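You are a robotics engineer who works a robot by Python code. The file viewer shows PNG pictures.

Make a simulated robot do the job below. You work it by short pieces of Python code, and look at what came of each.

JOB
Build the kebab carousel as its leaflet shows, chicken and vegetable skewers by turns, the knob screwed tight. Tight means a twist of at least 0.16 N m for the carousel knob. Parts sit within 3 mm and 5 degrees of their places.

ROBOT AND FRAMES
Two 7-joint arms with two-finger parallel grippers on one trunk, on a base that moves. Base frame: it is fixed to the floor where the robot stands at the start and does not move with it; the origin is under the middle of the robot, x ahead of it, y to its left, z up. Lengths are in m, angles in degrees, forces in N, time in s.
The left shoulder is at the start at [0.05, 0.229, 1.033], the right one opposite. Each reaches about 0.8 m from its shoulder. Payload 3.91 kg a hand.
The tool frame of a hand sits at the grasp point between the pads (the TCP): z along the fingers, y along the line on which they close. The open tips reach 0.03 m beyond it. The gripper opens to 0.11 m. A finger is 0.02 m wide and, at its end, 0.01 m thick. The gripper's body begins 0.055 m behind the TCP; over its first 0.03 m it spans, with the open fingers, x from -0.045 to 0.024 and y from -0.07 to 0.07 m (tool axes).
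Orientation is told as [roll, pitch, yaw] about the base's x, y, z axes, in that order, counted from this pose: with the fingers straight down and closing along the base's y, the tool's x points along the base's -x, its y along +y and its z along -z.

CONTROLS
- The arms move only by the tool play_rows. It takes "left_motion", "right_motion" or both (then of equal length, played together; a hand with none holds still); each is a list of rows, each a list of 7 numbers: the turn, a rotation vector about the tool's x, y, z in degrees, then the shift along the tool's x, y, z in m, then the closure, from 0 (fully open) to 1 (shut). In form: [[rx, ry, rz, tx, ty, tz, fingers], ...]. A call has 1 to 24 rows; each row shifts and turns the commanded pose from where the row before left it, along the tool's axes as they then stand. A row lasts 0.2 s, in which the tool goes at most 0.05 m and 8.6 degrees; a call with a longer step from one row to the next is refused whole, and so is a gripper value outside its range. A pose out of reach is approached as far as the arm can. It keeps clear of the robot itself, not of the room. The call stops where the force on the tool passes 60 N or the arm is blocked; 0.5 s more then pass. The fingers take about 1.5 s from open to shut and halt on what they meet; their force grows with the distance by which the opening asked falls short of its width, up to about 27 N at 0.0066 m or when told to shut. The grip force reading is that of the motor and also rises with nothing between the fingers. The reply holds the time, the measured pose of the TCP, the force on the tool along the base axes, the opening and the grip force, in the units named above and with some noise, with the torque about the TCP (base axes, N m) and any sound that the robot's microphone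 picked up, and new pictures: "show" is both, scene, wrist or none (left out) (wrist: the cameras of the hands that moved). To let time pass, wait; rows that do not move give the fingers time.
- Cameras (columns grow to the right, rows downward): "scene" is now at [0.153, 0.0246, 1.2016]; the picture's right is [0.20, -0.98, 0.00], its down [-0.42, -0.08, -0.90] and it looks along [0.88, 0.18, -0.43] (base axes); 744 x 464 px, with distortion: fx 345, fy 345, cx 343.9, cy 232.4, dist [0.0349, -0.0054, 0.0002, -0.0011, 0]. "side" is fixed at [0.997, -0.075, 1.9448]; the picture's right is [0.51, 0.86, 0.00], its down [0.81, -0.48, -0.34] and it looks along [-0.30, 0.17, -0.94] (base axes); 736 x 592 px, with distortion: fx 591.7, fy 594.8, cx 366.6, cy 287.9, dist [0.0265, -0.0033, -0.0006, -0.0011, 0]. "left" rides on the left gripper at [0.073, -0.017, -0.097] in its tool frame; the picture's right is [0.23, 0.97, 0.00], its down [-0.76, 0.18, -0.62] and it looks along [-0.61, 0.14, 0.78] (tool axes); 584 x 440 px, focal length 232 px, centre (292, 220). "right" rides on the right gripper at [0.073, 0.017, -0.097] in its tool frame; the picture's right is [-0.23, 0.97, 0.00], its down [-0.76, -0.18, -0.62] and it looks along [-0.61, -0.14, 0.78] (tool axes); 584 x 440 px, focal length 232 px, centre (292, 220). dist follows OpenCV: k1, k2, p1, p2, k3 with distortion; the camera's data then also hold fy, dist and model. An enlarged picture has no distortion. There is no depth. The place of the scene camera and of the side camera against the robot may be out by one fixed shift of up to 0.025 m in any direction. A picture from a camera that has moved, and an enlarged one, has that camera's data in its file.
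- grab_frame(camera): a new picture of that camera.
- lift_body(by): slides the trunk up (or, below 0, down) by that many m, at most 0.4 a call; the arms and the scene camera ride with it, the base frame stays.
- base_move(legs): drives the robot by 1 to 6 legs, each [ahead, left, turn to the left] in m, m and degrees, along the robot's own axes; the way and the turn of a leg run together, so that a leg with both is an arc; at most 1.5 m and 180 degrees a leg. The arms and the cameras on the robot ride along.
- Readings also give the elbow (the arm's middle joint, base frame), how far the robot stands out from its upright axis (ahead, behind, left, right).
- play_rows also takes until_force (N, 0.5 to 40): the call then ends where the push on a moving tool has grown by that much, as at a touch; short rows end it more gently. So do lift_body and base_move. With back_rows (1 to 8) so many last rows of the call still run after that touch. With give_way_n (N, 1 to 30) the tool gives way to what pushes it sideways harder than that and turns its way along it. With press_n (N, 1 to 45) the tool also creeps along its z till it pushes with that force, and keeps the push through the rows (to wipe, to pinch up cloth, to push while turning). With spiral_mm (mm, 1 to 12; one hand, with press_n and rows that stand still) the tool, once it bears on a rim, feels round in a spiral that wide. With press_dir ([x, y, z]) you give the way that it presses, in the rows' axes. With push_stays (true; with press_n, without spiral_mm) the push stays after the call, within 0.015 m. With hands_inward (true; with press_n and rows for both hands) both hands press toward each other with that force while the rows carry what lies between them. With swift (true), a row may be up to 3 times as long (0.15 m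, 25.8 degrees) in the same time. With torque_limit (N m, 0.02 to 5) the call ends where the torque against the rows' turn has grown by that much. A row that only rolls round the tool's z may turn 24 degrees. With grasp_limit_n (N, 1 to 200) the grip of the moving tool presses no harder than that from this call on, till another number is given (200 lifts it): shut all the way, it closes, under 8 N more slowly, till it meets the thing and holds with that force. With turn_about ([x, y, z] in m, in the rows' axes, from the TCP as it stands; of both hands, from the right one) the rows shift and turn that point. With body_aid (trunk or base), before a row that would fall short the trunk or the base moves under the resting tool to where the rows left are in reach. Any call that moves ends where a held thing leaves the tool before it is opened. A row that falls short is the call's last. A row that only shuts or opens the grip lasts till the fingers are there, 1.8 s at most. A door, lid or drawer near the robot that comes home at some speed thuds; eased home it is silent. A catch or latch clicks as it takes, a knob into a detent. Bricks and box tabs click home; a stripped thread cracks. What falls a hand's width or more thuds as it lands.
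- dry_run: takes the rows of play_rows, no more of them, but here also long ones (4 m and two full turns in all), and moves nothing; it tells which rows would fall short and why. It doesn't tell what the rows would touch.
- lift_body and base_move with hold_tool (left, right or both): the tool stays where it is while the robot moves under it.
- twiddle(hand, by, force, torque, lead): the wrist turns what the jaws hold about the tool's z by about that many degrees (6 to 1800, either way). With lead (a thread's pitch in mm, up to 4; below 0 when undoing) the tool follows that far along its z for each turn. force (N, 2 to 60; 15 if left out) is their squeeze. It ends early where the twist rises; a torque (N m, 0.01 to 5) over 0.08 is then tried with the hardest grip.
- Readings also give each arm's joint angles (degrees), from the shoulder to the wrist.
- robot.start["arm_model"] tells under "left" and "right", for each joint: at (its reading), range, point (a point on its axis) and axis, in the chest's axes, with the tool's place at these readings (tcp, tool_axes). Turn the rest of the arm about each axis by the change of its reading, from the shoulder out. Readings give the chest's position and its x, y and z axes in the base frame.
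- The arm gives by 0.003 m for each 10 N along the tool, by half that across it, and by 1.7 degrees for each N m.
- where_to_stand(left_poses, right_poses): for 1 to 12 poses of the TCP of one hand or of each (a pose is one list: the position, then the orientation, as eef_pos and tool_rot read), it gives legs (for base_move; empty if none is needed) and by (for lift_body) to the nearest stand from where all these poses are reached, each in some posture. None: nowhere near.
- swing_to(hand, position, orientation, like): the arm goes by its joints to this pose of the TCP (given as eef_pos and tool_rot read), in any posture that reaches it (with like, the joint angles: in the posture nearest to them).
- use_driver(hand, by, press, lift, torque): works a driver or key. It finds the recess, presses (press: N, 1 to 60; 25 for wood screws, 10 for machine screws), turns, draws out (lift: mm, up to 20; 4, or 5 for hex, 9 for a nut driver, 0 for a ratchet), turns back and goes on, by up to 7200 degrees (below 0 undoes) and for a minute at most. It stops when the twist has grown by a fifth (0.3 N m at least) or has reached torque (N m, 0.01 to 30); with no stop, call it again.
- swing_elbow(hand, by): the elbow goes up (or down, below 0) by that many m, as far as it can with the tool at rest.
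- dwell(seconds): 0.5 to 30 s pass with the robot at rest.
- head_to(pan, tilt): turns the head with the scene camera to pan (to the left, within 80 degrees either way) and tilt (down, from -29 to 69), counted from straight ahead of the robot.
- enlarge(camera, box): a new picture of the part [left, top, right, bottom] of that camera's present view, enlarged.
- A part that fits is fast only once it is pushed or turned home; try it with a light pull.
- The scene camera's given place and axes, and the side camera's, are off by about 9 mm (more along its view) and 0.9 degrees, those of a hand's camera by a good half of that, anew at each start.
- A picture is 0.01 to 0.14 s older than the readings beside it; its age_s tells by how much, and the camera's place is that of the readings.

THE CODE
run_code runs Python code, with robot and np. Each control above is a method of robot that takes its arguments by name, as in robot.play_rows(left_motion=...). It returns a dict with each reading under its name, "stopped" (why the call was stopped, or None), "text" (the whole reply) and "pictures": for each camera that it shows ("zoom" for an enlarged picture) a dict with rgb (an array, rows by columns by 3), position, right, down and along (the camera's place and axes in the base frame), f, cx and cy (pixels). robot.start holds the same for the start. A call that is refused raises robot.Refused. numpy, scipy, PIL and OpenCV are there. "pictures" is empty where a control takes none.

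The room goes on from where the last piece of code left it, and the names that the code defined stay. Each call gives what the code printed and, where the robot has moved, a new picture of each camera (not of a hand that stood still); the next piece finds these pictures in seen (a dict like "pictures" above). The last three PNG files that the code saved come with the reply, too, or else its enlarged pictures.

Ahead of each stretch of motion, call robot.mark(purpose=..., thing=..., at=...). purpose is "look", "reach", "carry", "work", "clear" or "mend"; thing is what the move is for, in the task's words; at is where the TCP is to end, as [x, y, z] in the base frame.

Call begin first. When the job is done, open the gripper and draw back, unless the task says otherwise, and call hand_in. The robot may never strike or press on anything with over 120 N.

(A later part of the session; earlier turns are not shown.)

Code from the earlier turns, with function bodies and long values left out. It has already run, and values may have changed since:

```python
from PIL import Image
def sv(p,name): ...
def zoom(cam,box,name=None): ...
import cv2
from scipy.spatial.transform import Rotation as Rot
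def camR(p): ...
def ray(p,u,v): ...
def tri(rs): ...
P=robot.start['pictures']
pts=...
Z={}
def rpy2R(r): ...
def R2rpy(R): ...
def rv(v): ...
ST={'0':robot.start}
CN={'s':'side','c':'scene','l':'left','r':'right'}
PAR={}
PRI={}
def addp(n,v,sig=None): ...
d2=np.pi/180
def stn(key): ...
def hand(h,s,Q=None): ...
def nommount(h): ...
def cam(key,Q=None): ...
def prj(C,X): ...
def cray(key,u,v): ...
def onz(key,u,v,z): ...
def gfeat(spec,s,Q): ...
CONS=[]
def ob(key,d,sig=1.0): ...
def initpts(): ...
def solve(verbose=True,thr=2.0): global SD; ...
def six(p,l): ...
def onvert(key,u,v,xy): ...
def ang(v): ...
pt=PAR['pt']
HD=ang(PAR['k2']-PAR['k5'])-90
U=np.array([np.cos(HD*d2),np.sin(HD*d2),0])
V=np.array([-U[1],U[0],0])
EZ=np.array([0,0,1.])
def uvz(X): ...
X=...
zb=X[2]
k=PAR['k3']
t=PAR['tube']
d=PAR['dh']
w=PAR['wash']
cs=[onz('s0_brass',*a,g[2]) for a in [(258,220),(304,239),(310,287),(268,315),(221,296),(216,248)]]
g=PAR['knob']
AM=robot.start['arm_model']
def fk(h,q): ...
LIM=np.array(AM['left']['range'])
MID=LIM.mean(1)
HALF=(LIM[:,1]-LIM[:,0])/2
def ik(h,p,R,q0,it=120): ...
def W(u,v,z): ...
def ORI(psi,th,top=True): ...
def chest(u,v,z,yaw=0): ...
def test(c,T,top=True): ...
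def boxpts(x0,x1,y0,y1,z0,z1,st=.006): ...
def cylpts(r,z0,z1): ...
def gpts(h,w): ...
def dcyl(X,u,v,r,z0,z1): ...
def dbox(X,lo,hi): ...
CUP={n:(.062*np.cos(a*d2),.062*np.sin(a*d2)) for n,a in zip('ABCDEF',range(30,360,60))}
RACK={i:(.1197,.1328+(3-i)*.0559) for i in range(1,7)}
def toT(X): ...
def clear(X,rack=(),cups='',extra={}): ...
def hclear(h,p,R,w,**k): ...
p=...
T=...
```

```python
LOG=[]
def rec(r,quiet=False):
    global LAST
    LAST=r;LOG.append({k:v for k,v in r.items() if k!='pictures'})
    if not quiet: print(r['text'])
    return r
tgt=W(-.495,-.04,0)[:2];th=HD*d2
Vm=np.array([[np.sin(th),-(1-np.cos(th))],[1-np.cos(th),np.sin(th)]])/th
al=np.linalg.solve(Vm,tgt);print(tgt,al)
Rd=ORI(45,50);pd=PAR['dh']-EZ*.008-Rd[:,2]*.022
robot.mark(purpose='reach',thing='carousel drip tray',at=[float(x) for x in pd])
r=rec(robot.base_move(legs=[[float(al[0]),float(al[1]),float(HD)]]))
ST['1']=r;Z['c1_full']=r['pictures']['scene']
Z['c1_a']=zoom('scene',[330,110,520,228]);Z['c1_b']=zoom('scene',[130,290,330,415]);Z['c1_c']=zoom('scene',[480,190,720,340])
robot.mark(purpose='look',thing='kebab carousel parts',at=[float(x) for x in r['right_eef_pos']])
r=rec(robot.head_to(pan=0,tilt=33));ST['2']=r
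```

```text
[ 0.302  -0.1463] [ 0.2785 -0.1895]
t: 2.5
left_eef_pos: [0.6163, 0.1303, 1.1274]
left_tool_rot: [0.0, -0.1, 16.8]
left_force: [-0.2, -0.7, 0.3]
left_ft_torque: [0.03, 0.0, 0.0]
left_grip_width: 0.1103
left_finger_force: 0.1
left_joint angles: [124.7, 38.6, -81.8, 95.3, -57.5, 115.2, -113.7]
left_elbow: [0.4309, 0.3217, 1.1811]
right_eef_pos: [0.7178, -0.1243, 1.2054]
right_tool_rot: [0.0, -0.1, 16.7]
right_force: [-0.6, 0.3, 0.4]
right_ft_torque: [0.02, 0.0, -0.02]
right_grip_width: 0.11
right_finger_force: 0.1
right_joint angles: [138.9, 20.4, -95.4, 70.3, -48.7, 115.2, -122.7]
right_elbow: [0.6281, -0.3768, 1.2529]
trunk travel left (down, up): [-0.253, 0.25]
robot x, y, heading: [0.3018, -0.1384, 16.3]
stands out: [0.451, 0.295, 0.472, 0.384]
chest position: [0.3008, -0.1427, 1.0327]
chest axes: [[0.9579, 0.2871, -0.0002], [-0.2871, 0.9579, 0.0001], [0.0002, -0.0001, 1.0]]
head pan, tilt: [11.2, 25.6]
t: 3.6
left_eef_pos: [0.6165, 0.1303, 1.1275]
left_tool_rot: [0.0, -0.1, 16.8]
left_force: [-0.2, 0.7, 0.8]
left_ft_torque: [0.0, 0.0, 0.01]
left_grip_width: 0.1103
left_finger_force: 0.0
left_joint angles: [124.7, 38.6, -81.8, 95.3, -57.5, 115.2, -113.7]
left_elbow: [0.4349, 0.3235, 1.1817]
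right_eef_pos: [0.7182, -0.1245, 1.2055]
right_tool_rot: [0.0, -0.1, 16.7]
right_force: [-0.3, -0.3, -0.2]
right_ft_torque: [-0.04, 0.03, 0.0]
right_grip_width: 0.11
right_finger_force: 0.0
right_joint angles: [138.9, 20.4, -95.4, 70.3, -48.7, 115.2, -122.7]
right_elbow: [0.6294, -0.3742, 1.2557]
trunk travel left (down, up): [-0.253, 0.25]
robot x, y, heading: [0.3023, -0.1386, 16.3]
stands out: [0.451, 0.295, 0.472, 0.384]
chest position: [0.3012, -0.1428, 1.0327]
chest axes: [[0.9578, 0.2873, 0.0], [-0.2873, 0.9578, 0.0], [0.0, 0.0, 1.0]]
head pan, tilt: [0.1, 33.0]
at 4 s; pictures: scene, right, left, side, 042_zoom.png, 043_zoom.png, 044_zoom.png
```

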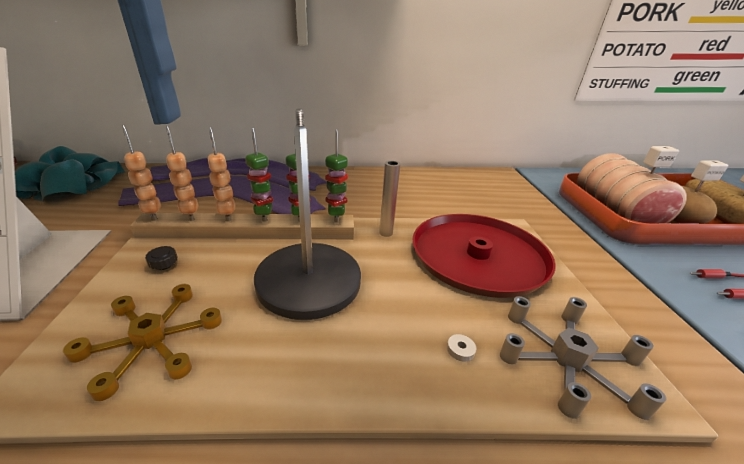

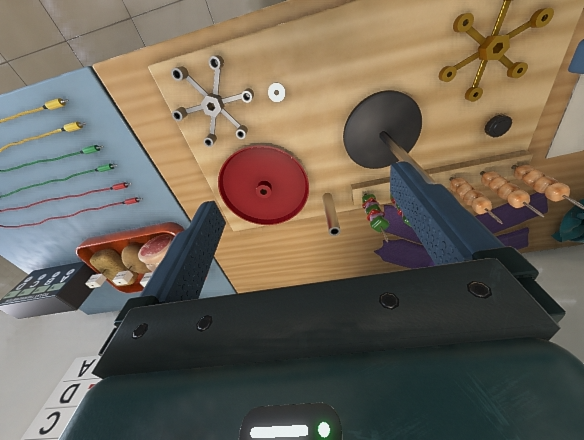

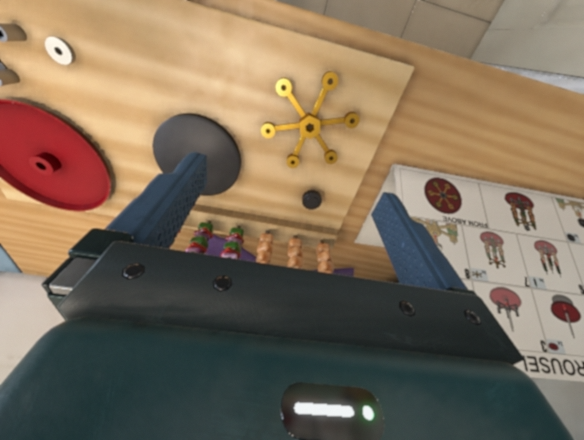

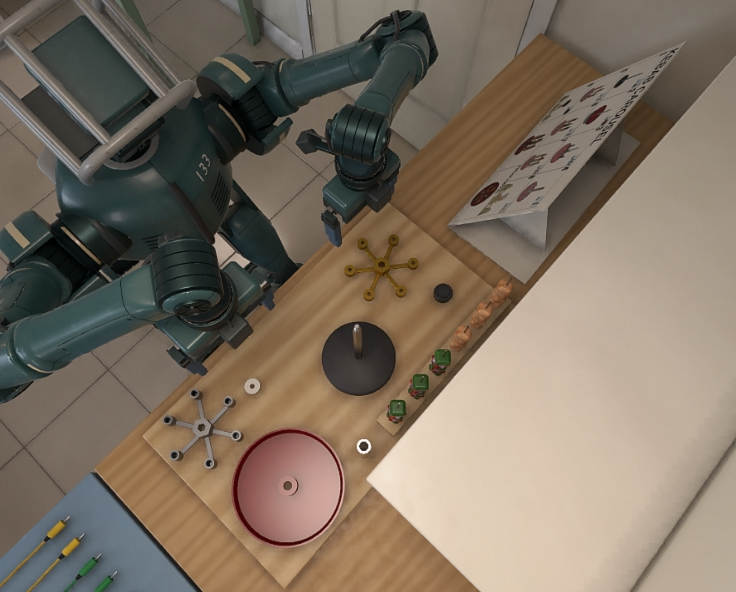

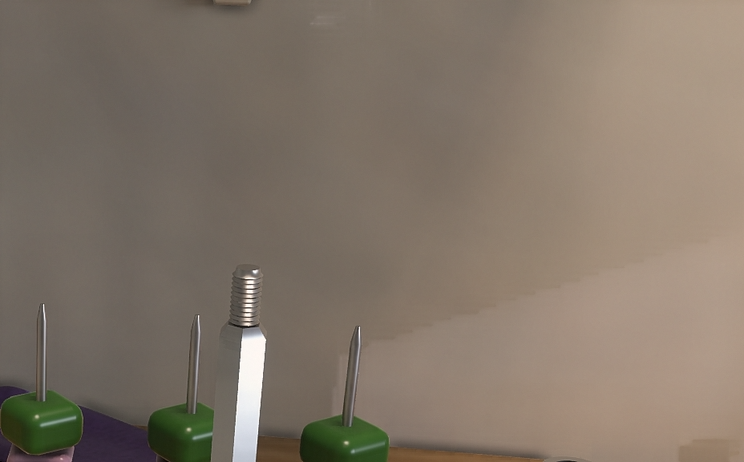

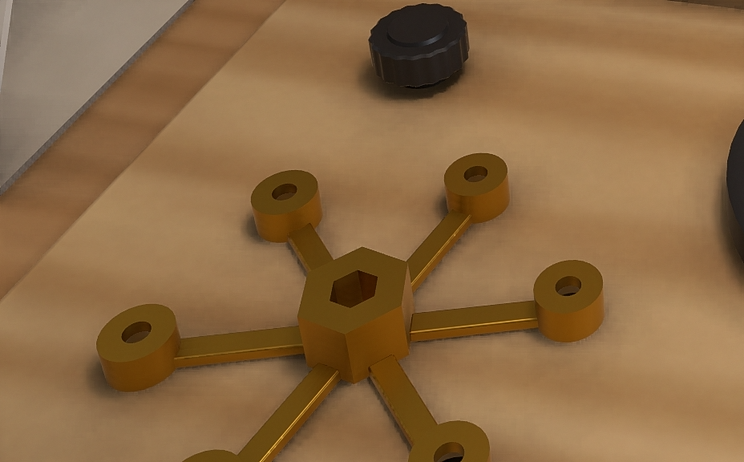

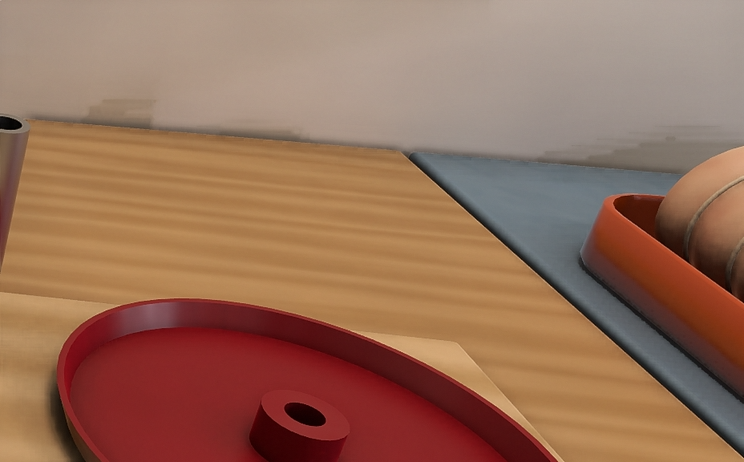

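```python
for h in 'lr':
    pp=seen[CN[h]];t=np.array(r[CN[h]+'_eef_pos']);R=rpy2R(r[CN[h]+'_tool_rot'])
    print(R.T@(pp['position']-t),R.T@camR(pp))
print(r['left_eef_pos'],r['left_tool_rot'],r['left_joint angles'])
Z['c2_brass']=zoom('scene',[40,240,300,402],'a.png')
Z['c2_grey']=zoom('scene',[440,280,675,426],'b.png')
Z['c2_tips']=zoom('scene',[115,100,410,284],'c.png')
```

```text
[ 0.07   -0.0193 -0.0968] [[ 0.2273 -0.7614 -0.6071]
 [ 0.9738  0.1782  0.141 ]
 [ 0.0008 -0.6233  0.782 ]]
[ 0.0733  0.0167 -0.0977] [[-0.2283 -0.7633 -0.6044]
 [ 0.9736 -0.1783 -0.1426]
 [ 0.0011 -0.621   0.7838]]
[0.6165, 0.1303, 1.1275] [0.0, -0.1, 16.8] [124.7, 38.6, -81.8, 95.3, -57.5, 115.2, -113.7]
at 4 s; pictures: a.png, b.png, c.png
```

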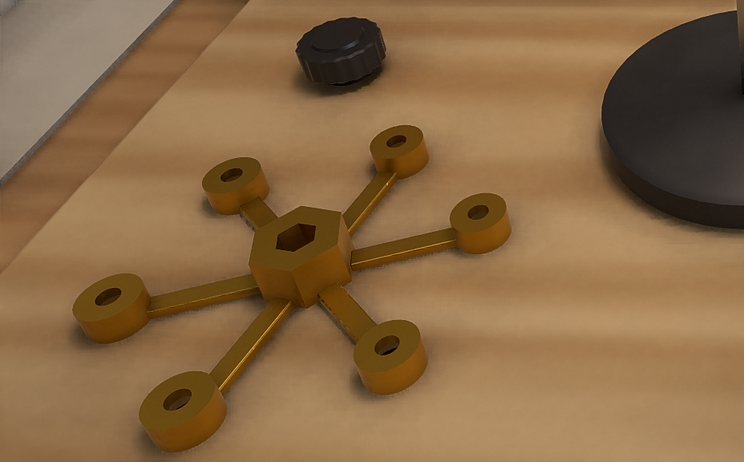

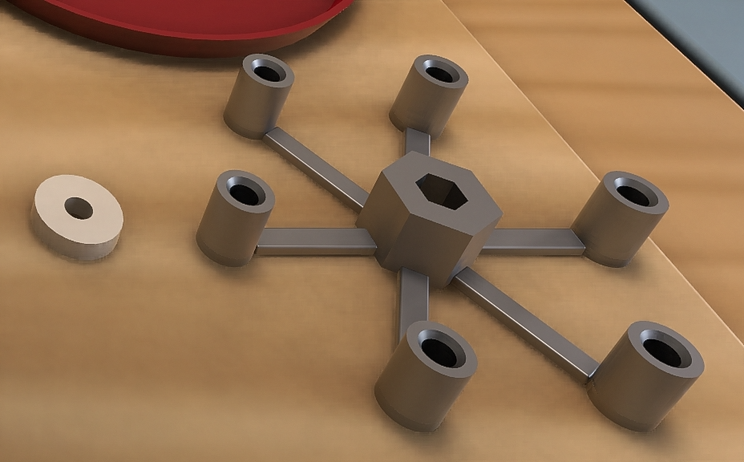

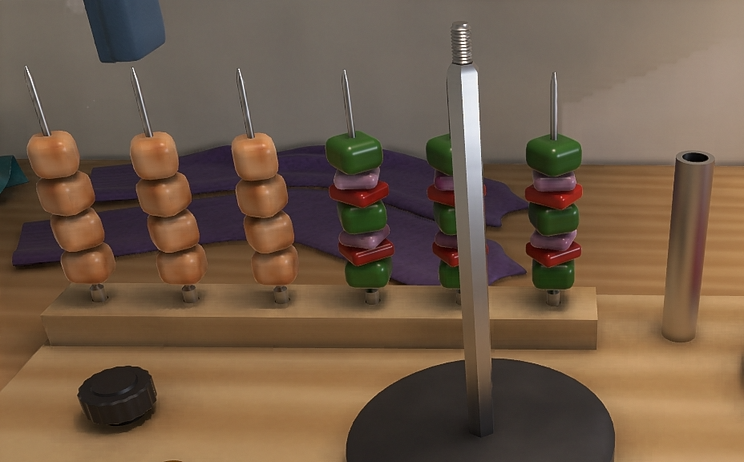

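```python
Z['r2_grey']=zoom('right',[160,50,295,152],'a.png')
Z['r2_dish']=zoom('right',[212,138,352,244],'b.png')
Z['r2_brass']=zoom('right',[390,0,580,143],'c.png')
```

```text
at 4 s; pictures: a.png, b.png, c.png
```

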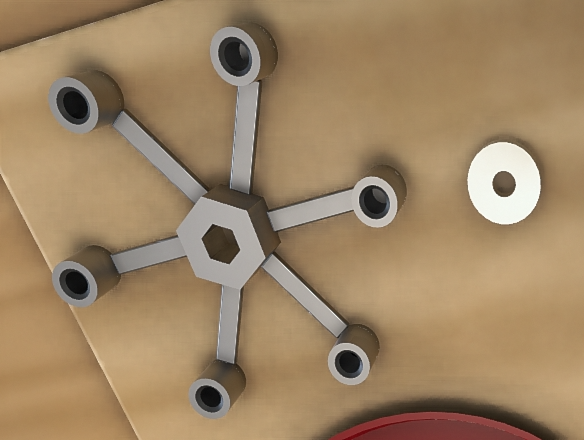

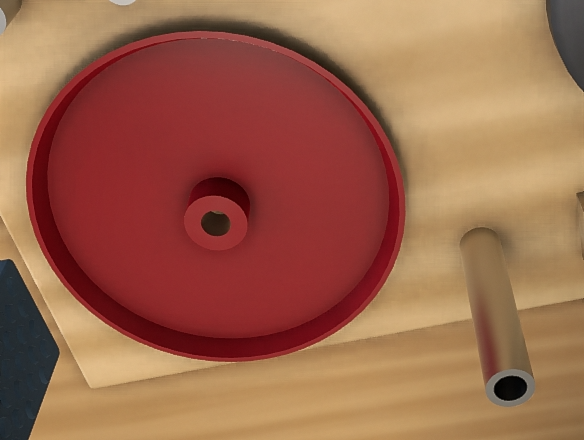

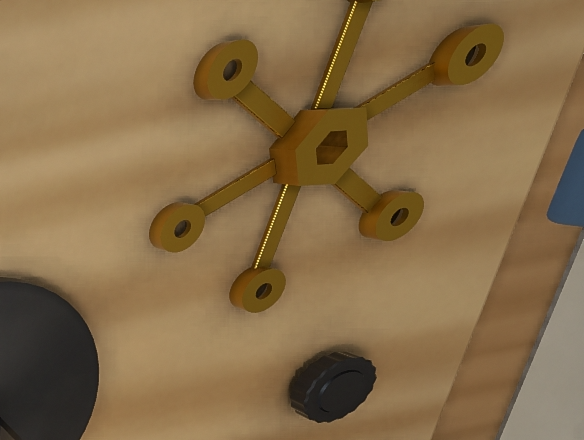

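```python
Z['l2_brass']=zoom('left',[210,65,410,216],'a.png')
Z['l2_dish']=zoom('left',[0,25,220,191],'b.png')
Z['c2_dish']=zoom('scene',[400,200,565,303],'c.png')
```

```text
at 4 s; pictures: a.png, b.png, c.png
```

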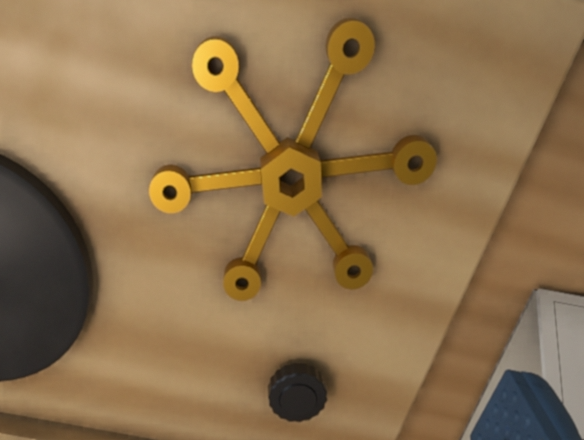

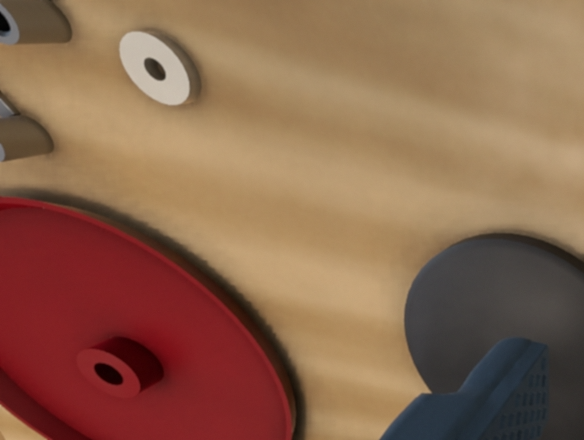

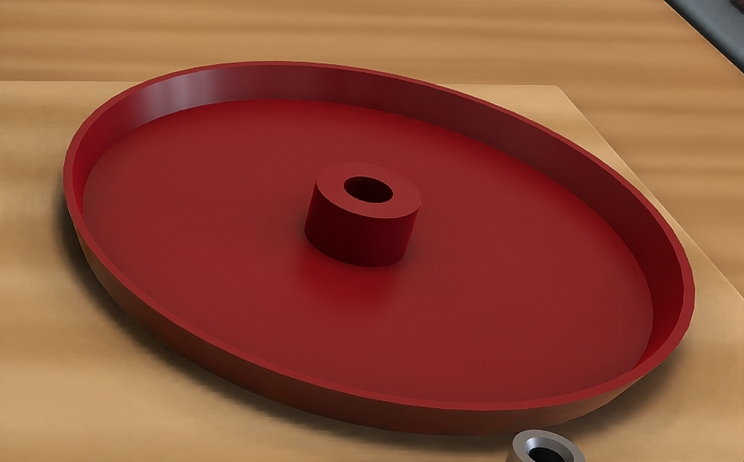

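```python
NOM={}
for h,sg in (('l',-1),('r',1)):
    M=np.array([[-sg*.2278,.9737,0],[-.761,-sg*.178,-.6238],[-.6074,-sg*.142,.7816]]).T
    u_,s_,v_=np.linalg.svd(M);NOM[h]=(np.array([.073,sg*.017,-.097]),u_@v_)
SCN={}  # scene station -> station whose fitted pose it shares
def cam(key,Q=None):
    Q=Q or PAR
    p=Z[key];c=key[0];s=stn(key)
    if c in 'lr':
        t,Rh,_=hand(c,s,Q);o=t+Rh@NOM[c][0];R=Rh@NOM[c][1]
    elif c=='s': R=RS0;o=np.array(P['side']['position'],float)
    else: s=SCN.get(s,s);o,R=CPOSE[s]
    m=Q['m_'+c];o=o+R@m[:3];R=R@rv(m[3:])
    if c=='c':
        e=Q.get('h_c'+s,np.zeros(6));o=o+Q['sh_c']+e[:3];R=rv(e[3:])@R
    g=1+Q['f_'+c][0]
    return o,R,p['f']*g,p.get('fy',p['f'])*g,p['cx'],p['cy'],p.get('dist')
def rv(v): return cv2.Rodrigues(np.array(v,float))[0]
RS0=camR(P['side'])
CPOSE={s:(np.array(Z[k]['position']),camR(Z[k])) for s,k in (('0','c0_full'),('1','c1_a'),('2','c2_brass'))}
ob('c2_brass',{**six('b',[(178,400),(387,345.5),(478,212),(397,141),(231.5,175),(107.5,296.5)]),'bh':(296,237.5),'knob':(337,35)})
ob('c2_grey',{**six('g',[(442,349),(665.5,348.5),(636,192.5),(440,71),(268,70.5),(245.5,191.5)]),'gh':(441.5,191.5),'wash':(78.5,208.5)})
ob('c2_tips',{'k1':(26.5,67),'k2':(132.5,67.5),'k3':(238.5,68.5),'k4':(344.5,70),'k6':(554.5,71.5),'pt':(460,24),'tube':(695,157.5)})
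ob('s0_ch',{'k1':(583,57.5)});ob('s0_veg',{'k6':(284.5,316)})
ob('c2_dish',{'dh':(368.5,189.5)})
ob('r2_grey',{**six('g',[(235,55.5),(73.5,104.5),(75,284),(209.5,398),(348.5,363.5),(374.5,202)]),'gh':(221,243),'wash':(504,183.5)})
ob('r2_dish',{'dh':(216,223),'tube':(510,388)})
ob('r2_brass',{**six('b',[None,(233,70),(183,228),(264,291),(399,217),(475.5,54.5)]),'bh':(332,147),'knob':(343.5,390.5)})
ob('l2_brass',{**six('b',[(351,47.5),(215,65.5),(169,192),(241.5,283.5),(353.5,271.5),(415,163)]),'bh':(291.5,182.5),'knob':(296,397.5)})
ob('l2_dish',{'wash':(154.5,68.5),'dh':(108.5,374)})
ob('c1_a',{'k4':(42.5,304.5),'k5':(197,315.5),'k6':(358,326.5),'pt':(248.5,268)})
ob('c1_b',{**six('b',[None,None,(568.5,286),(475.5,173.5),(284.5,192),(136.5,332.5)]),'bh':(353.5,288.5),'knob':(416,25)})
ob('c1_c',{'dh':(305.5,414.5)})
for n in list(PRI):
    if n.startswith('h_c'): PRI[n]=(np.zeros(6),np.array([.002]*3+[.2*d2]*3))
for n in ('h_l0','h_r0'): PRI[n]=(np.zeros(6),np.array([.0005,.0005,.0012]+[.1*d2]*3))
CONS[2]=lambda Q:np.diff([Q['k%d'%i][2] for i in range(1,7)])/.0001
solve()
for n in sorted(PAR): print(n,PAR[n],SD[n])
```

```text
cost 38.87684809961671 rms 0.4308308348561455
c0_lt ('l', 'pad', -1, 1) [-1.6856 -4.3156]
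l2_brass knob [1.6519 2.4199]
b0 [0.5698 0.1568 0.8737] [0.0005 0.0004 0.0008]
b1 [0.6065 0.1068 0.8737] [0.0006 0.0004 0.0008]
b2 [0.6681 0.1134 0.8737] [0.0006 0.0004 0.0008]
b3 [0.6932 0.1703 0.8737] [0.0006 0.0005 0.0008]
b4 [0.6566 0.2203 0.8737] [0.0006 0.0005 0.0008]
b5 [0.5949 0.2136 0.8737] [0.0006 0.0005 0.0008]
bh [0.6314 0.1635 0.8818] [0.0006 0.0005 0.0009]
dh [ 0.8953 -0.1802  0.8832] [0.0009 0.0006 0.0009]
f_c [0.0005] [0.0011]
f_l [0.0005] [0.0013]
f_r [-0.0009] [0.0011]
f_s [-0.0001] [0.0018]
g0 [ 0.6747 -0.25    0.8872] [0.0007 0.0006 0.0008]
g1 [ 0.6926 -0.3093  0.8872] [0.0008 0.0007 0.0008]
g2 [ 0.7532 -0.3234  0.8871] [0.0008 0.0007 0.0008]
g3 [ 0.7957 -0.278   0.8871] [0.0008 0.0007 0.0008]
g4 [ 0.7775 -0.2185  0.8871] [0.0008 0.0006 0.0008]
g5 [ 0.717  -0.2045  0.8871] [0.0007 0.0005 0.0008]
gh [ 0.7349 -0.2639  0.8875] [0.0008 0.0006 0.0009]
h_c0 [ 0.0001 -0.001   0.0003 -0.      0.0002 -0.0002] [0.0014 0.0014 0.0013 0.0021 0.0022 0.0021]
h_c1 [-0.0002  0.0014 -0.0001 -0.0002 -0.0011 -0.0001] [0.0015 0.0016 0.0013 0.0022 0.0024 0.0022]
h_c2 [-0.0001 -0.0004 -0.0006 -0.0003  0.0003 -0.0001] [0.0013 0.0013 0.0013 0.0021 0.0023 0.0021]
h_l0 [-0.0004  0.0001 -0.0008 -0.0002 -0.0003 -0.0002] [0.0004 0.0004 0.0005 0.0011 0.0013 0.0011]
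h_l2 [ 0.0001 -0.0001  0.0001 -0.0002 -0.0007 -0.0001] [0.0003 0.0003 0.0003 0.0011 0.0013 0.0011]
h_r0 [ 0.0003  0.0001  0.0013 -0.0002 -0.0013  0.0013] [0.0004 0.0004 0.0006 0.0011 0.0014 0.0011]
h_r2 [-0.0001  0.     -0.0001  0.0002  0.0013 -0.0006] [0.0003 0.0003 0.0003 0.0011 0.0013 0.0011]
k1 [0.8089 0.3036 1.0263] [0.0007 0.0007 0.0008]
k2 [0.825  0.2504 1.0263] [0.0007 0.0007 0.0008]
k3 [0.841  0.1969 1.0263] [0.0007 0.0006 0.0008]
k4 [0.8572 0.1432 1.0263] [0.0007 0.0006 0.0008]
k5 [0.8735 0.0897 1.0263] [0.0008 0.0006 0.0008]
k6 [0.89   0.036  1.0263] [0.0008 0.0006 0.0008]
knob [0.7386 0.2358 0.8834] [0.0007 0.0006 0.0009]
m_c [ 0.0021  0.004   0.0069  0.0052  0.0136 -0.0081] [0.0056 0.0067 0.0061 0.0025 0.0024 0.0022]
m_l [-0.0015  0.0002 -0.0031 -0.001  -0.0083  0.0024] [0.0002 0.0004 0.0006 0.0017 0.0012 0.0012]
m_r [-0.0049 -0.0038 -0.0042  0.0087 -0.0041 -0.0028] [0.0002 0.0004 0.0006 0.0018 0.0013 0.0012]
m_s [-0.0061 -0.0036  0.007  -0.0033 -0.0024  0.0008] [0.0016 0.0017 0.0022 0.0016 0.0016 0.0012]
pad [0.0094 0.001  0.03  ] [0.0001 0.0002 0.0005]
pt [0.7648 0.0349 1.0793] [0.0007 0.0005 0.0007]
scr [ 0.0235  0.0252  0.046  -0.0643] [0.0003 0.0001 0.0001 0.0006]
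sh_c [-0.0051 -0.0033 -0.0162] [0.0058 0.0056 0.0071]
tube [ 0.9132 -0.0406  0.9792] [0.0008 0.0006 0.0008]
wash [ 0.711  -0.1573  0.8693] [0.0007 0.0005 0.0009]
at 4 s; pictures: none, as the robot has not moved
```

```python
from scipy.spatial.transform import Slerp
from scipy.ndimage import gaussian_filter1d
pt=PAR['pt'].copy();HD=ang(PAR['k1']-PAR['k6'])-90
U=np.array([np.cos(HD*d2),np.sin(HD*d2),0]);V=np.array([-U[1],U[0],0]);print(HD)
RACK={i:tuple(uvz(PAR['k%d'%i])[:2]) for i in range(1,7)}
def meas(h,r=None):
    r=r or LAST;return np.array(r[CN[h]+'_eef_pos']),rpy2R(r[CN[h]+'_tool_rot'])
CMD={h:[*meas(h),0.0] for h in 'lr'}
def cl(w): return float(np.clip(1-w/.11,0,1))
def rlog(R): return Rot.from_matrix(R).as_rotvec()
def dense(h,wps,start=None,vmax=.04,wmax=8.0,blend=.45):
    # wps: (pos,R,closure,[speed per row]); returns function of time (rows) and duration
    s=start or CMD[h];K=[(s[0],s[1],s[2])];T=[0]
    for w in wps:
        p=K[-1][0] if w[0] is None else np.array(w[0],float);R=K[-1][1] if w[1] is None else w[1];g=K[-1][2] if w[2] is None else w[2]
        v=w[3] if len(w)>3 else vmax
        T.append(T[-1]+max(np.linalg.norm(p-K[-1][0])/v,np.linalg.norm(rlog(K[-1][1].T@R))/d2/wmax,1e-3));K.append((p,R,g))
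    pad=2.5*blend;dt=.02;ts=np.arange(-pad,T[-1]+pad+dt,dt);tc=np.clip(ts,0,T[-1])
    Pp=np.stack([np.interp(tc,T,[k[0][i] for k in K]) for i in range(3)],1);G=np.interp(tc,T,[k[2] for k in K])
    Qq=Slerp(T,Rot.from_matrix([k[1] for k in K]))(tc).as_quat()
    for i in range(1,len(Qq)):
        if Qq[i]@Qq[i-1]<0:Qq[i]*=-1
    if blend>0:
        Pp=gaussian_filter1d(Pp,blend/dt,axis=0,mode='nearest',truncate=2.4);Qq=gaussian_filter1d(Qq,blend/dt,axis=0,mode='nearest',truncate=2.4)
    return Pp,Qq,G,ts[-1]-ts[0]
def plan(n=None,**k):
    opt={a:k.pop(a) for a in ('vmax','wmax','blend') if a in k}
    D={h:dense(h,w,**opt) for h,w in k.items()};out={}
    N=n or int(np.ceil(max(d[3] for d in D.values())-.03))
    for h,(Pp,Qq,G,dur) in D.items():
        m=N if n else max(1,int(np.ceil(dur-.03)))
        ii=np.round(np.minimum(np.arange(1,N+1)/m,1)*(len(G)-1)).astype(int)
        out[h]=[(Pp[i],Rot.from_quat(Qq[i]).as_matrix(),float(G[i])) for i in ii]
    return out
def torows(h,poses,start=None):
    p,R=(start or CMD[h])[:2];rows=[]
    for q,S,g in poses:
        rows.append([float(x) for x in np.r_[rlog(R.T@S)/d2,R.T@(q-p),g]]);p,R=q,S
    return rows
def dry(pl):
    N=len(next(iter(pl.values())));ii=np.unique(np.round(np.linspace(0,N-1,min(N,24))).astype(int))
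    r=robot.dry_run(**{CN[h]+'_motion':torows(h,[ps[i] for i in ii]) for h,ps in pl.items()});print(N,'rows;',r['text']);return r
def brief(r,hs='lr'):
    print('t',r['t'],'stopped:',r['stopped'],'chest z',r['chest position'][2],[l for l in r['text'].split('\n') if not l.startswith(('t:','left_','right_','trunk travel','robot x','stands out','chest','head pan'))])
    for h in hs:
        p,R=meas(h,r);n=CN[h]
        print(' ',h,'uvz',uvz(p),'err mm',np.round((p-CMD[h][0])*1e3,1),'deg',np.round(rlog(R@CMD[h][1].T)/d2,2),'F',r[n+'_force'],'T',r[n+'_ft_torque'],'w',r[n+'_grip_width'],r[n+'_finger_force'],'q',r[n+'_joint angles'])
def run(pl,quiet=False,**k):
    N=len(next(iter(pl.values())));nc=int(np.ceil(N/24));b=np.round(np.linspace(0,N,nc+1)).astype(int)
    for a,e in zip(b[:-1],b[1:]):
        r=rec(robot.play_rows(**{CN[h]+'_motion':torows(h,ps[a:e]) for h,ps in pl.items()},**k),True)
        for h,ps in pl.items():
            CMD[h]=list(ps[e-1])
        if not quiet or r['stopped']: brief(r,''.join(pl))
        if r['stopped'] or 'give_way_n' in k or 'press_n' in k:
            for h in pl: CMD[h][:2]=meas(h)
        if r['stopped']: break
    return r
def pclear(pl,h,**k):
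    return min((hclear(h,p,R,.11*(1-g),**k)+(i,) for i,(p,R,g) in enumerate(pl[h])))
def cylof(n,r,z1): q=uvz(PAR[n]);return (q[0],q[1],r,.86,z1)
Rd=ORI(45,50);gd=np.r_[PAR['dh'][:2],.880];pd=gd-Rd[:,2]*.022
RL=ORI(-15,35)
pl=plan(r=[(W(-.04,-.27,1.08),ORI(100,15),cl(.08)),(pd+EZ*.035,Rd,cl(.056))],l=[(W(-.10,.19,1.12),ORI(-100,12),cl(.07)),(W(-.03,.20,1.10),RL,cl(.026))],wmax=8.3)
dry(pl)
ex={'tube':cylof('tube',.011,.98),'grey':cylof('gh',.07,.888)}
print(pclear(pl,'r',rack=range(1,7),extra=ex),pclear(pl,'l',rack=range(1,7),extra={'dishway':(0,0,.096,.86,1.12)}), hclear('l',*pl['l'][-1][:2],.026,rack=range(1,7),extra={'dishway':(0,0,.096,.86,1.12)}))
for psi in (30,45,60):
    R=ORI(psi,50);print(psi,min(hclear('r',W(0,0,z)-R[:,2]*.022,R,.056,rack=range(1,7),extra=ex) for z in np.arange(.897,1.13,.02)))
```

```text
16.86944279378376
23 rows; every row is in reach
(0.0402, 'board', 19) (0.022, 'dishway', 2) (0.0728, 'dishway')
30 (0.0114, 'post')
45 (0.0114, 'post')
60 (0.0114, 'post')
at 4 s; pictures: scene, side
```

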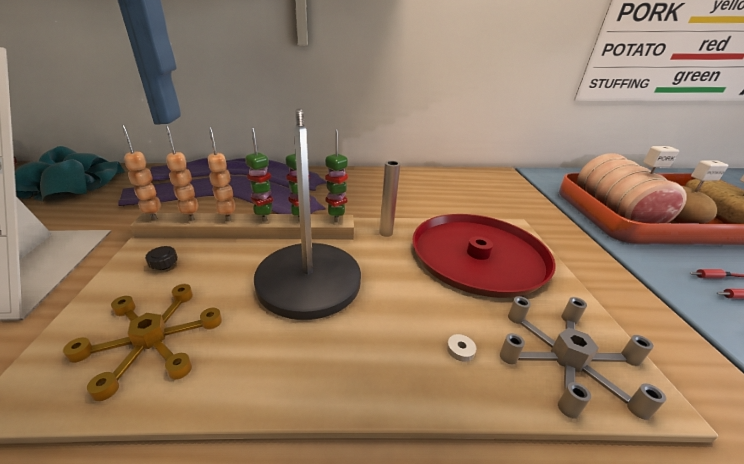

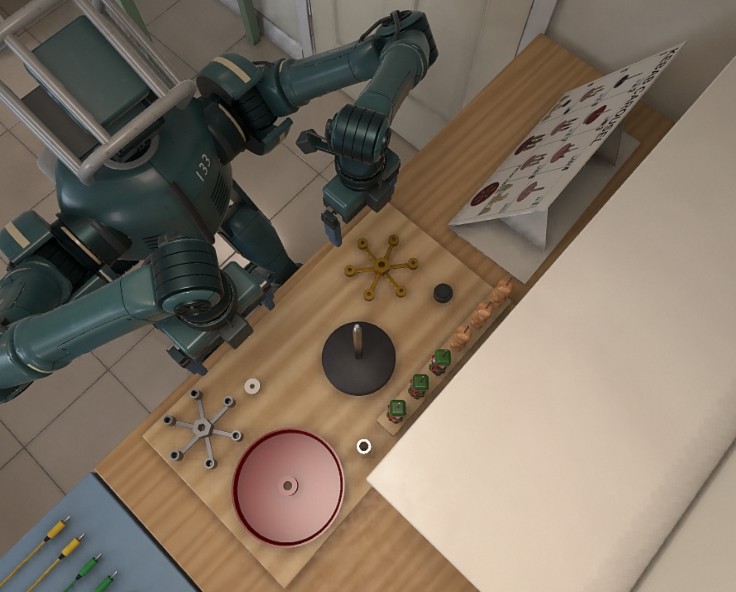

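```python
def mark(purpose,thing,at): robot.mark(purpose=purpose,thing=thing,at=[float(x) for x in at])
mark('reach','carousel drip tray',pd)
r=run(pl)
NS=[2]
def station(same=True):
    NS[0]+=1;s=str(NS[0]);ST[s]=LAST
    if same: SCN[s]=SCN.get(str(NS[0]-1),str(NS[0]-1))
    for c in 'sclr':
        Z[c+s+'_full']=robot.grab_frame(camera=CN[c])['pictures'][CN[c]]
    if not same: p=Z['c'+s+'_full'];CPOSE[s]=(np.array(p['position']),camR(p))
    print('station',s);return s
def look(c,X,size,name,tag='a',marks=None,gamma=1):
    s=str(NS[0]);kf=c+s+'_full';C=cam(kf);uv=prj(C,X);H,Wd=Z[kf]['rgb'].shape[:2]
    dep=(np.array(X)-C[0])@C[1][:,2];w=min(Wd,max(size*C[2]/dep,Wd/6));h=w*H/Wd
    x0=np.clip(uv[0]-w/2,0,Wd-w);y0=np.clip(uv[1]-h/2,0,H-h)
    key=c+s+'_'+tag;Z[key]=zoom(CN[c],[int(x0),int(y0),int(x0+w),int(y0+h)])
    draw(key,name,marks,gamma);return key
def draw(key,name,marks=None,gamma=1):
    im=(255*(np.asarray(Z[key]['rgb'])/255.)**gamma).astype('uint8').copy()
    for m in (marks or []):
        m=np.atleast_2d(m);q=prj(cam(key),m)
        if len(m)==1:
            print(key,'mark',np.round(q[0],1));cv2.drawMarker(im,tuple(int(round(a)) for a in q[0]),(0,255,0),cv2.MARKER_CROSS,9,1)
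        else:
            for a in q:
                if np.abs(a).max()<5000: cv2.circle(im,tuple(int(round(b*16)) for b in a),14,(0,255,255),-1,cv2.LINE_AA,4)
    if name: Image.fromarray(im).save(name)
def circ(c,r,n=24,a0=0,R=np.eye(3)):
    a=a0*d2+np.arange(n)*2*np.pi/n;return np.array(c)+r*np.c_[np.cos(a),np.sin(a),0*a]@R.T
def gm(h,s=None):
    s=s or str(NS[0]);return np.array([gfeat((h,'scr',sx,iy),s,PAR) for sx in (1,-1) for iy in (-2,-1,1,2)]+[gfeat((h,'pad',sx,iy),s,PAR) for sx in (1,-1) for iy in (-1,1)])
station()
dh=PAR['dh']
look('r',dh+EZ*.01,.12,'a.png',marks=[dh,circ(dh,.016),gm('r')])
look('c',meas('r')[0],.2,'b.png',marks=[dh,circ(dh,.016),gm('r')])
look('s',meas('r')[0],.2,'c.png',marks=[dh,circ(dh,.016),gm('r')])
```

```text
t 8.5 stopped: None chest z 1.0327 ["left joints allow a turn about the tool's z of: [210.0, -140.0]", "right joints allow a turn about the tool's z of: [200.0, -160.0]"]
  r uvz [ 0.0483 -0.2552  0.9289] err mm [-2.3 -0.2 -0.2] deg [-0.24 -0.02  0.08] F [0.2, -0.2, -0.1] T [0.0, -0.04, 0.01] w 0.056 0.0 q [119.5, 60.9, -124.1, 104.9, -68.5, 29.8, -12.9]
  l uvz [-0.0297  0.1982  1.0982] err mm [ 0.8 -1.6 -1.8] deg [-0.09  0.2   0.07] F [0.6, -0.5, -1.2] T [-0.02, 0.01, -0.02] w 0.0263 0.1 q [146.9, 56.0, -116.6, 109.9, -74.8, 72.8, 36.6]
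station 3
r3_a mark [298.9 232.5]
c3_a mark [276.8 343.7]
s3_a mark [457.6 308.1]
at 9 s; pictures: scene, right, left, side, a.png, b.png, c.png
```

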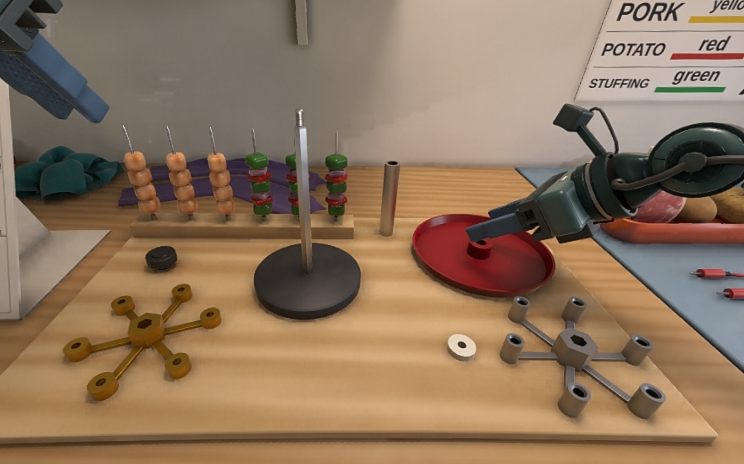

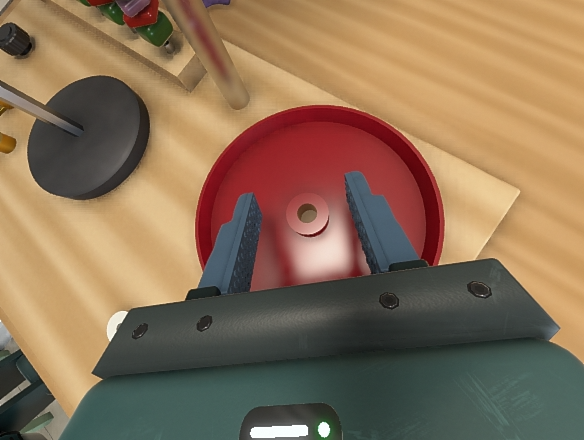

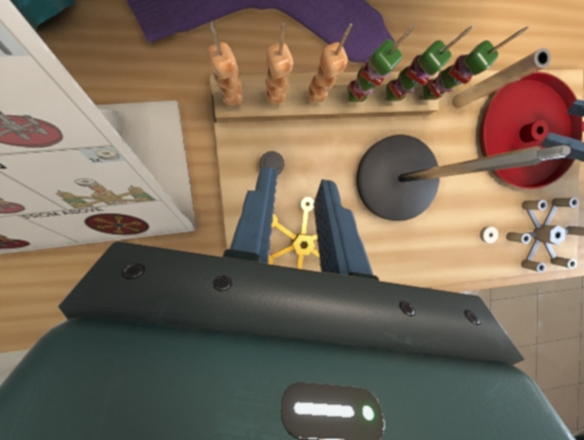

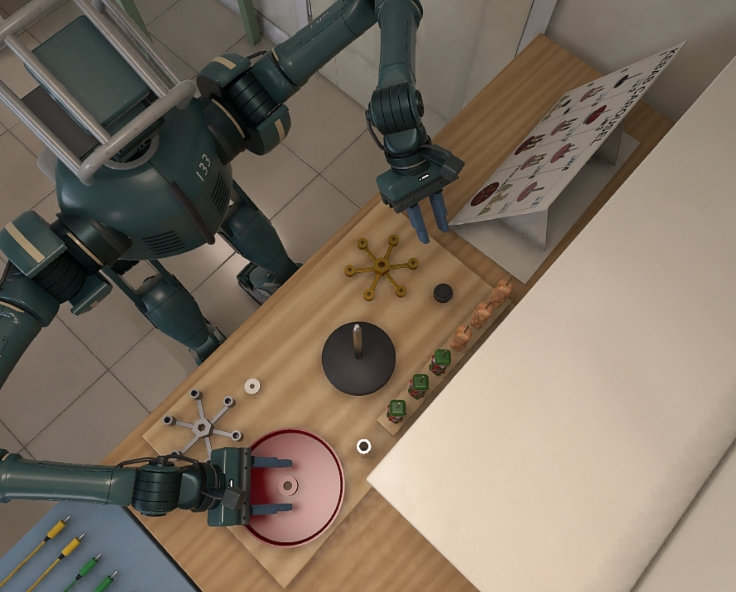

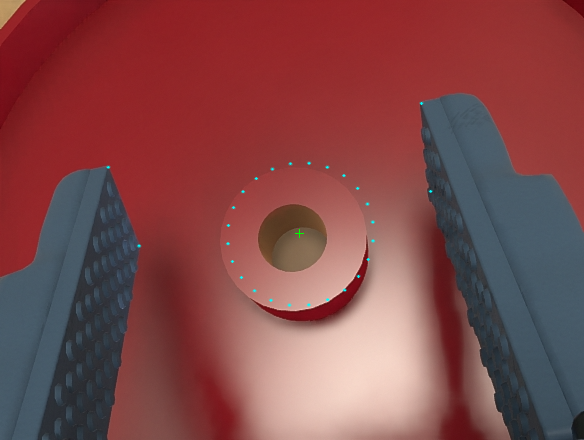

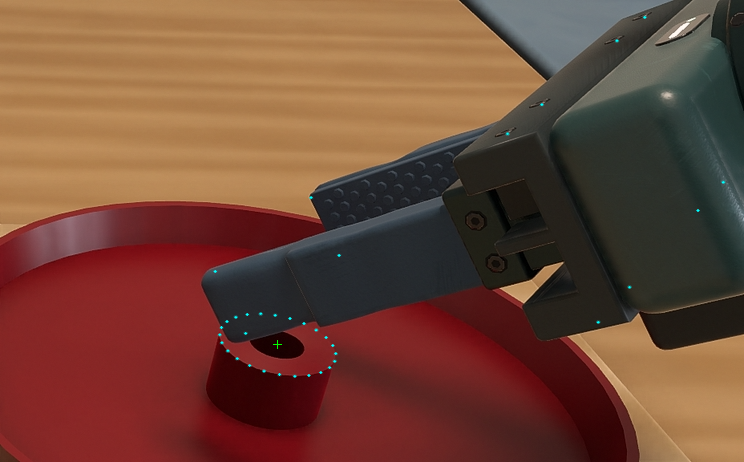

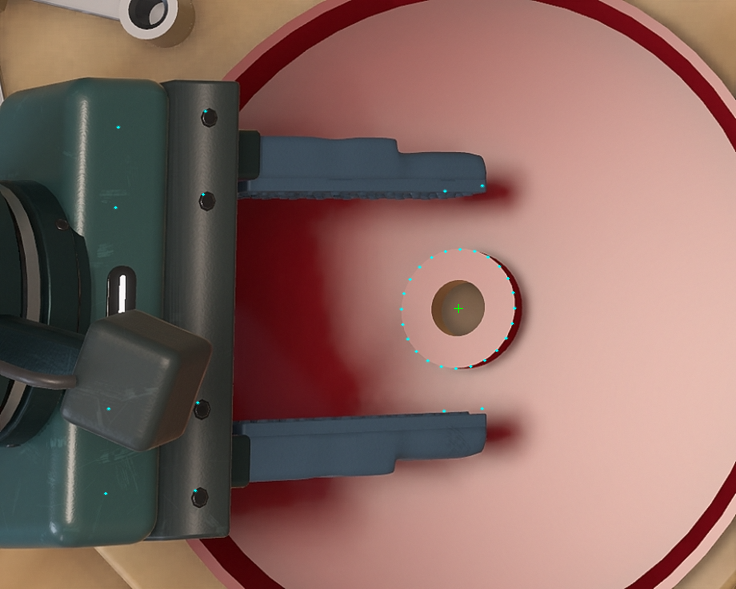

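```python
look('l',W(.12,.19,1.0),.22,'a.png',tag='a',marks=[PAR['k%d'%i] for i in (1,2,3)])
look('l',W(.06,.0,1.03),.2,'b.png',tag='b',marks=[PAR['k%d'%i] for i in (4,5,6)]+[PAR['pt'],PAR['tube']])
look('s',meas('l')[0]+EZ*.03,.2,'c.png',tag='b',marks=[gm('l')])
def fkw(h,r=None):
    r=r or LAST;t,R,_,_=fk(h,r[CN[h]+'_joint angles']);C=np.array(r['chest axes']).T;return np.array(r['chest position'])+C@t,C@R
for h in 'lr': print((fkw(h)[0]-CMD[h][0])*1e3,rlog(fkw(h)[1]@CMD[h][1].T)/d2)
print(LAST['text'])
```

```text
l3_a mark [129.4  49. ]
l3_a mark [302.6  52. ]
l3_a mark [465.2  55.2]
l3_b mark [137.9  40.4]
l3_b mark [292.2  42.7]
l3_b mark [437.3  44.2]
l3_b mark [536.7 368.2]
l3_b mark [475.4 127. ]
[ 0.9924 -1.6782 -0.9403] [-0.0466  0.2603  0.2308]
[-1.2775 -1.6766  0.0829] [-0.1691 -0.0406  0.0206]
t: 8.5
left_eef_pos: [0.6788, 0.216, 1.0982]
left_tool_rot: [0.1, 34.8, -178.0]
left_force: [0.6, -0.5, -1.2]
left_ft_torque: [-0.02, 0.01, -0.02]
left_grip_width: 0.0263
left_finger_force: 0.1
left_joint angles: [146.9, 56.0, -116.6, 109.9, -74.8, 72.8, 36.6]
left_elbow: [0.3191, 0.3589, 1.1805]
right_eef_pos: [0.8851, -0.1953, 0.9289]
right_tool_rot: [0.2, 49.8, -117.9]
right_force: [0.2, -0.2, -0.1]
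right_ft_torque: [0.0, -0.04, 0.01]
right_grip_width: 0.056
right_finger_force: 0.0
right_joint angles: [119.5, 60.9, -124.1, 104.9, -68.5, 29.8, -12.9]
right_elbow: [0.6339, -0.555, 1.1043]
left joints allow a turn about the tool's z of: [210.0, -140.0]
right joints allow a turn about the tool's z of: [200.0, -160.0]
trunk travel left (down, up): [-0.253, 0.25]
robot x, y, heading: [0.3023, -0.1386, 16.3]
stands out: [0.592, 0.295, 0.546, 0.563]
chest position: [0.3012, -0.1428, 1.0327]
chest axes: [[0.9578, 0.2873, 0.0], [-0.2873, 0.9578, 0.0001], [0.0, -0.0001, 1.0]]
head pan, tilt: [0.1, 33.0]
at 9 s; pictures: a.png, b.png, c.png
```

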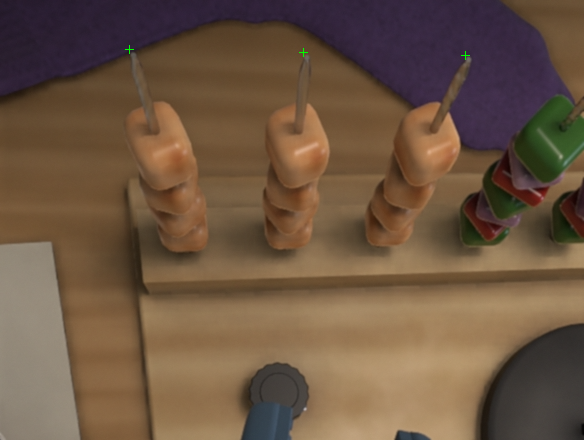

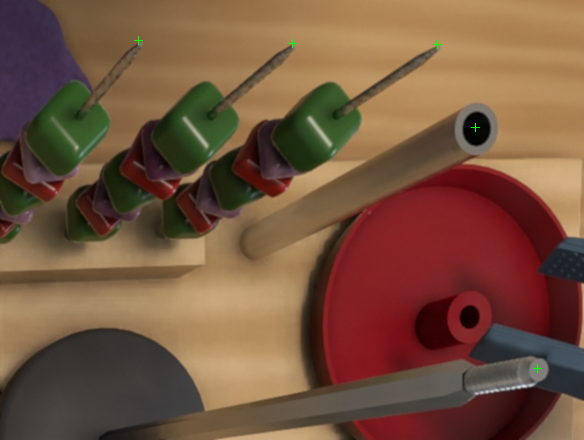

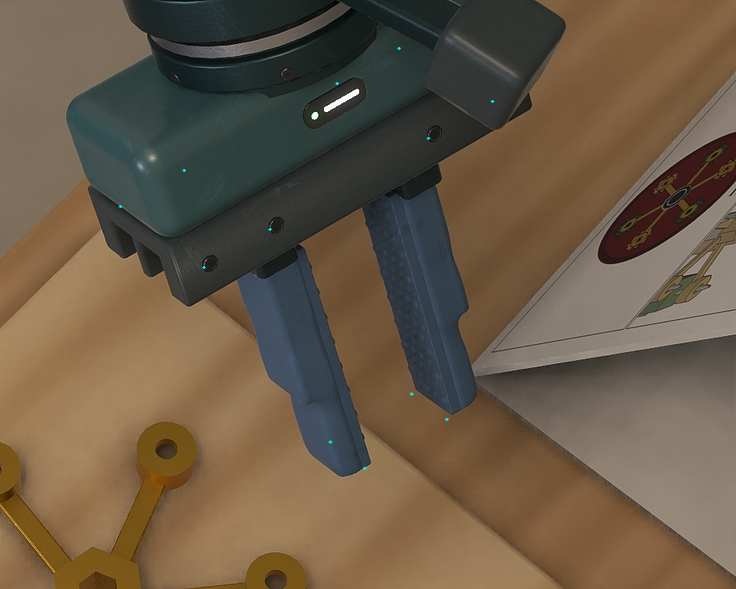

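```python
def loose(h,s,a=.002,b=.25):
    n='h_%s%s'%(h,s);addp(n,[0]*6);PRI[n]=(np.zeros(6),np.array([a]*3+[b*d2]*3))
ob('l3_a',{'k1':(132.5,53.5),'k2':(306,56.5),'k3':(468.5,59),'knob':(279,392)},1.5)
ob('l3_b',{'k4':(140,43.5),'k5':(293,45),'k6':(438,46.5),'pt':(537.5,371),'tube':(476.5,128.5),'dh':(469.5,316.5)},1.2)
ob('s3_b',{('l','scr',1,2):(210,263),('l','scr',1,1):(276,225),('l','scr',1,-1):(434.5,133.5)})
ob('s3_a',{('r','scr',1,-2):(209.5,117),('r','scr',1,-1):(207.5,200.5),('r','scr',1,1):(202.5,409),('r','scr',1,2):(200,497)})
ob('r3_a',{'dh':(292.5,238),('r','pad',1,-1):(108,167),('r','pad',1,1):(421.5,103),('r','pad',-1,-1):(139,246)})
ob('c3_a',{('r','scr',1,-2):(508,132),('r','scr',1,-1):(542,103),('r','scr',1,1):(617,39.5),('r','scr',1,2):(644.5,16)},1.5)
for h in 'lr':
    for s in '023': loose(h,s,.0015,.2)
solve()
for h in 'lr':
    t,R,_=hand(h,'3');print(h,(t-CMD[h][0])*1e3,rlog(R@CMD[h][1].T)/d2,SD['h_%s3'%h])
for n in sorted(PAR):
    if n[0] in 'hmfp' or n in('dh','scr'): print(n,PAR[n],SD[n])
```

```text
cost 42.169831882790525 rms 0.42321963765295256
c0_lt ('l', 'pad', -1, 1) [-1.6181 -3.8952]
l2_brass knob [1.6527 2.0396]
l [ 0.2663 -0.8296 -1.0506] [-0.0463  0.2783 -0.0365] [0.0008 0.0008 0.0008 0.0018 0.0024 0.0018]
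r [-1.8156 -0.0498 -0.4593] [-0.1719 -0.0355  0.0776] [0.001  0.0009 0.0009 0.0025 0.0025 0.0024]
dh [ 0.8939 -0.18    0.8836] [0.001  0.0009 0.001 ]
f_c [0.001] [0.0011]
f_l [0.0006] [0.0013]
f_r [-0.0003] [0.0011]
f_s [0.0005] [0.0018]
h_c0 [ 0.0004 -0.0011  0.0002 -0.0001 -0.0002 -0.0002] [0.0015 0.0015 0.0013 0.0021 0.0022 0.0021]
h_c1 [-0.0003  0.0014 -0.0002 -0.     -0.001  -0.0003] [0.0015 0.0016 0.0013 0.0022 0.0024 0.0022]
h_c2 [-0.0002 -0.0003 -0.0004 -0.0004  0.0007  0.    ] [0.0013 0.0013 0.0013 0.0021 0.0022 0.0021]
h_c3 [0. 0. 0. 0. 0. 0.] [0.0003 0.0003 0.0003 0.0014 0.0014 0.0014]
h_l0 [-0.0002 -0.0005 -0.001  -0.0004 -0.0014 -0.0004] [0.0009 0.0008 0.0007 0.0015 0.002  0.0017]
h_l2 [ 0.0003 -0.001   0.0004  0.0009  0.0001 -0.0004] [0.0009 0.0009 0.0009 0.0024 0.0027 0.0018]
h_l3 [-0.0005  0.0008  0.0007  0.0007  0.0014 -0.0019] [0.0008 0.0008 0.0008 0.0018 0.0024 0.0018]
h_r0 [ 0.0003  0.0002  0.001   0.0002 -0.0024  0.0014] [0.0009 0.0008 0.0008 0.0014 0.0019 0.0019]
h_r2 [-0.0002  0.0003 -0.0006  0.0005  0.0026 -0.0011] [0.0009 0.0009 0.0008 0.0019 0.0026 0.0019]
h_r3 [ 0.0004  0.0002 -0.0002  0.0011 -0.0003  0.    ] [0.001  0.0009 0.0009 0.0025 0.0025 0.0024]
m_c [ 0.0015  0.0041  0.0072  0.0047  0.0142 -0.008 ] [0.0056 0.0067 0.0062 0.0025 0.0025 0.0023]
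m_l [-0.0015  0.0002 -0.0029 -0.0004 -0.0081  0.0028] [0.0002 0.0004 0.0006 0.0017 0.0013 0.0013]
m_r [-0.0049 -0.0038 -0.004   0.0095 -0.0047 -0.0028] [0.0002 0.0004 0.0006 0.0018 0.0014 0.0014]
m_s [-0.0086 -0.0047  0.0089 -0.0042 -0.0006  0.0016] [0.0016 0.0016 0.0027 0.0015 0.0015 0.0015]
pad [0.0094 0.001  0.03  ] [0.0001 0.0001 0.0005]
pt [0.7636 0.0345 1.0792] [0.0008 0.0007 0.0008]
scr [ 0.0235  0.0252  0.0458 -0.0642] [0.0002 0.0001 0.0001 0.0006]
at 9 s; pictures: none, as the robot has not moved
```

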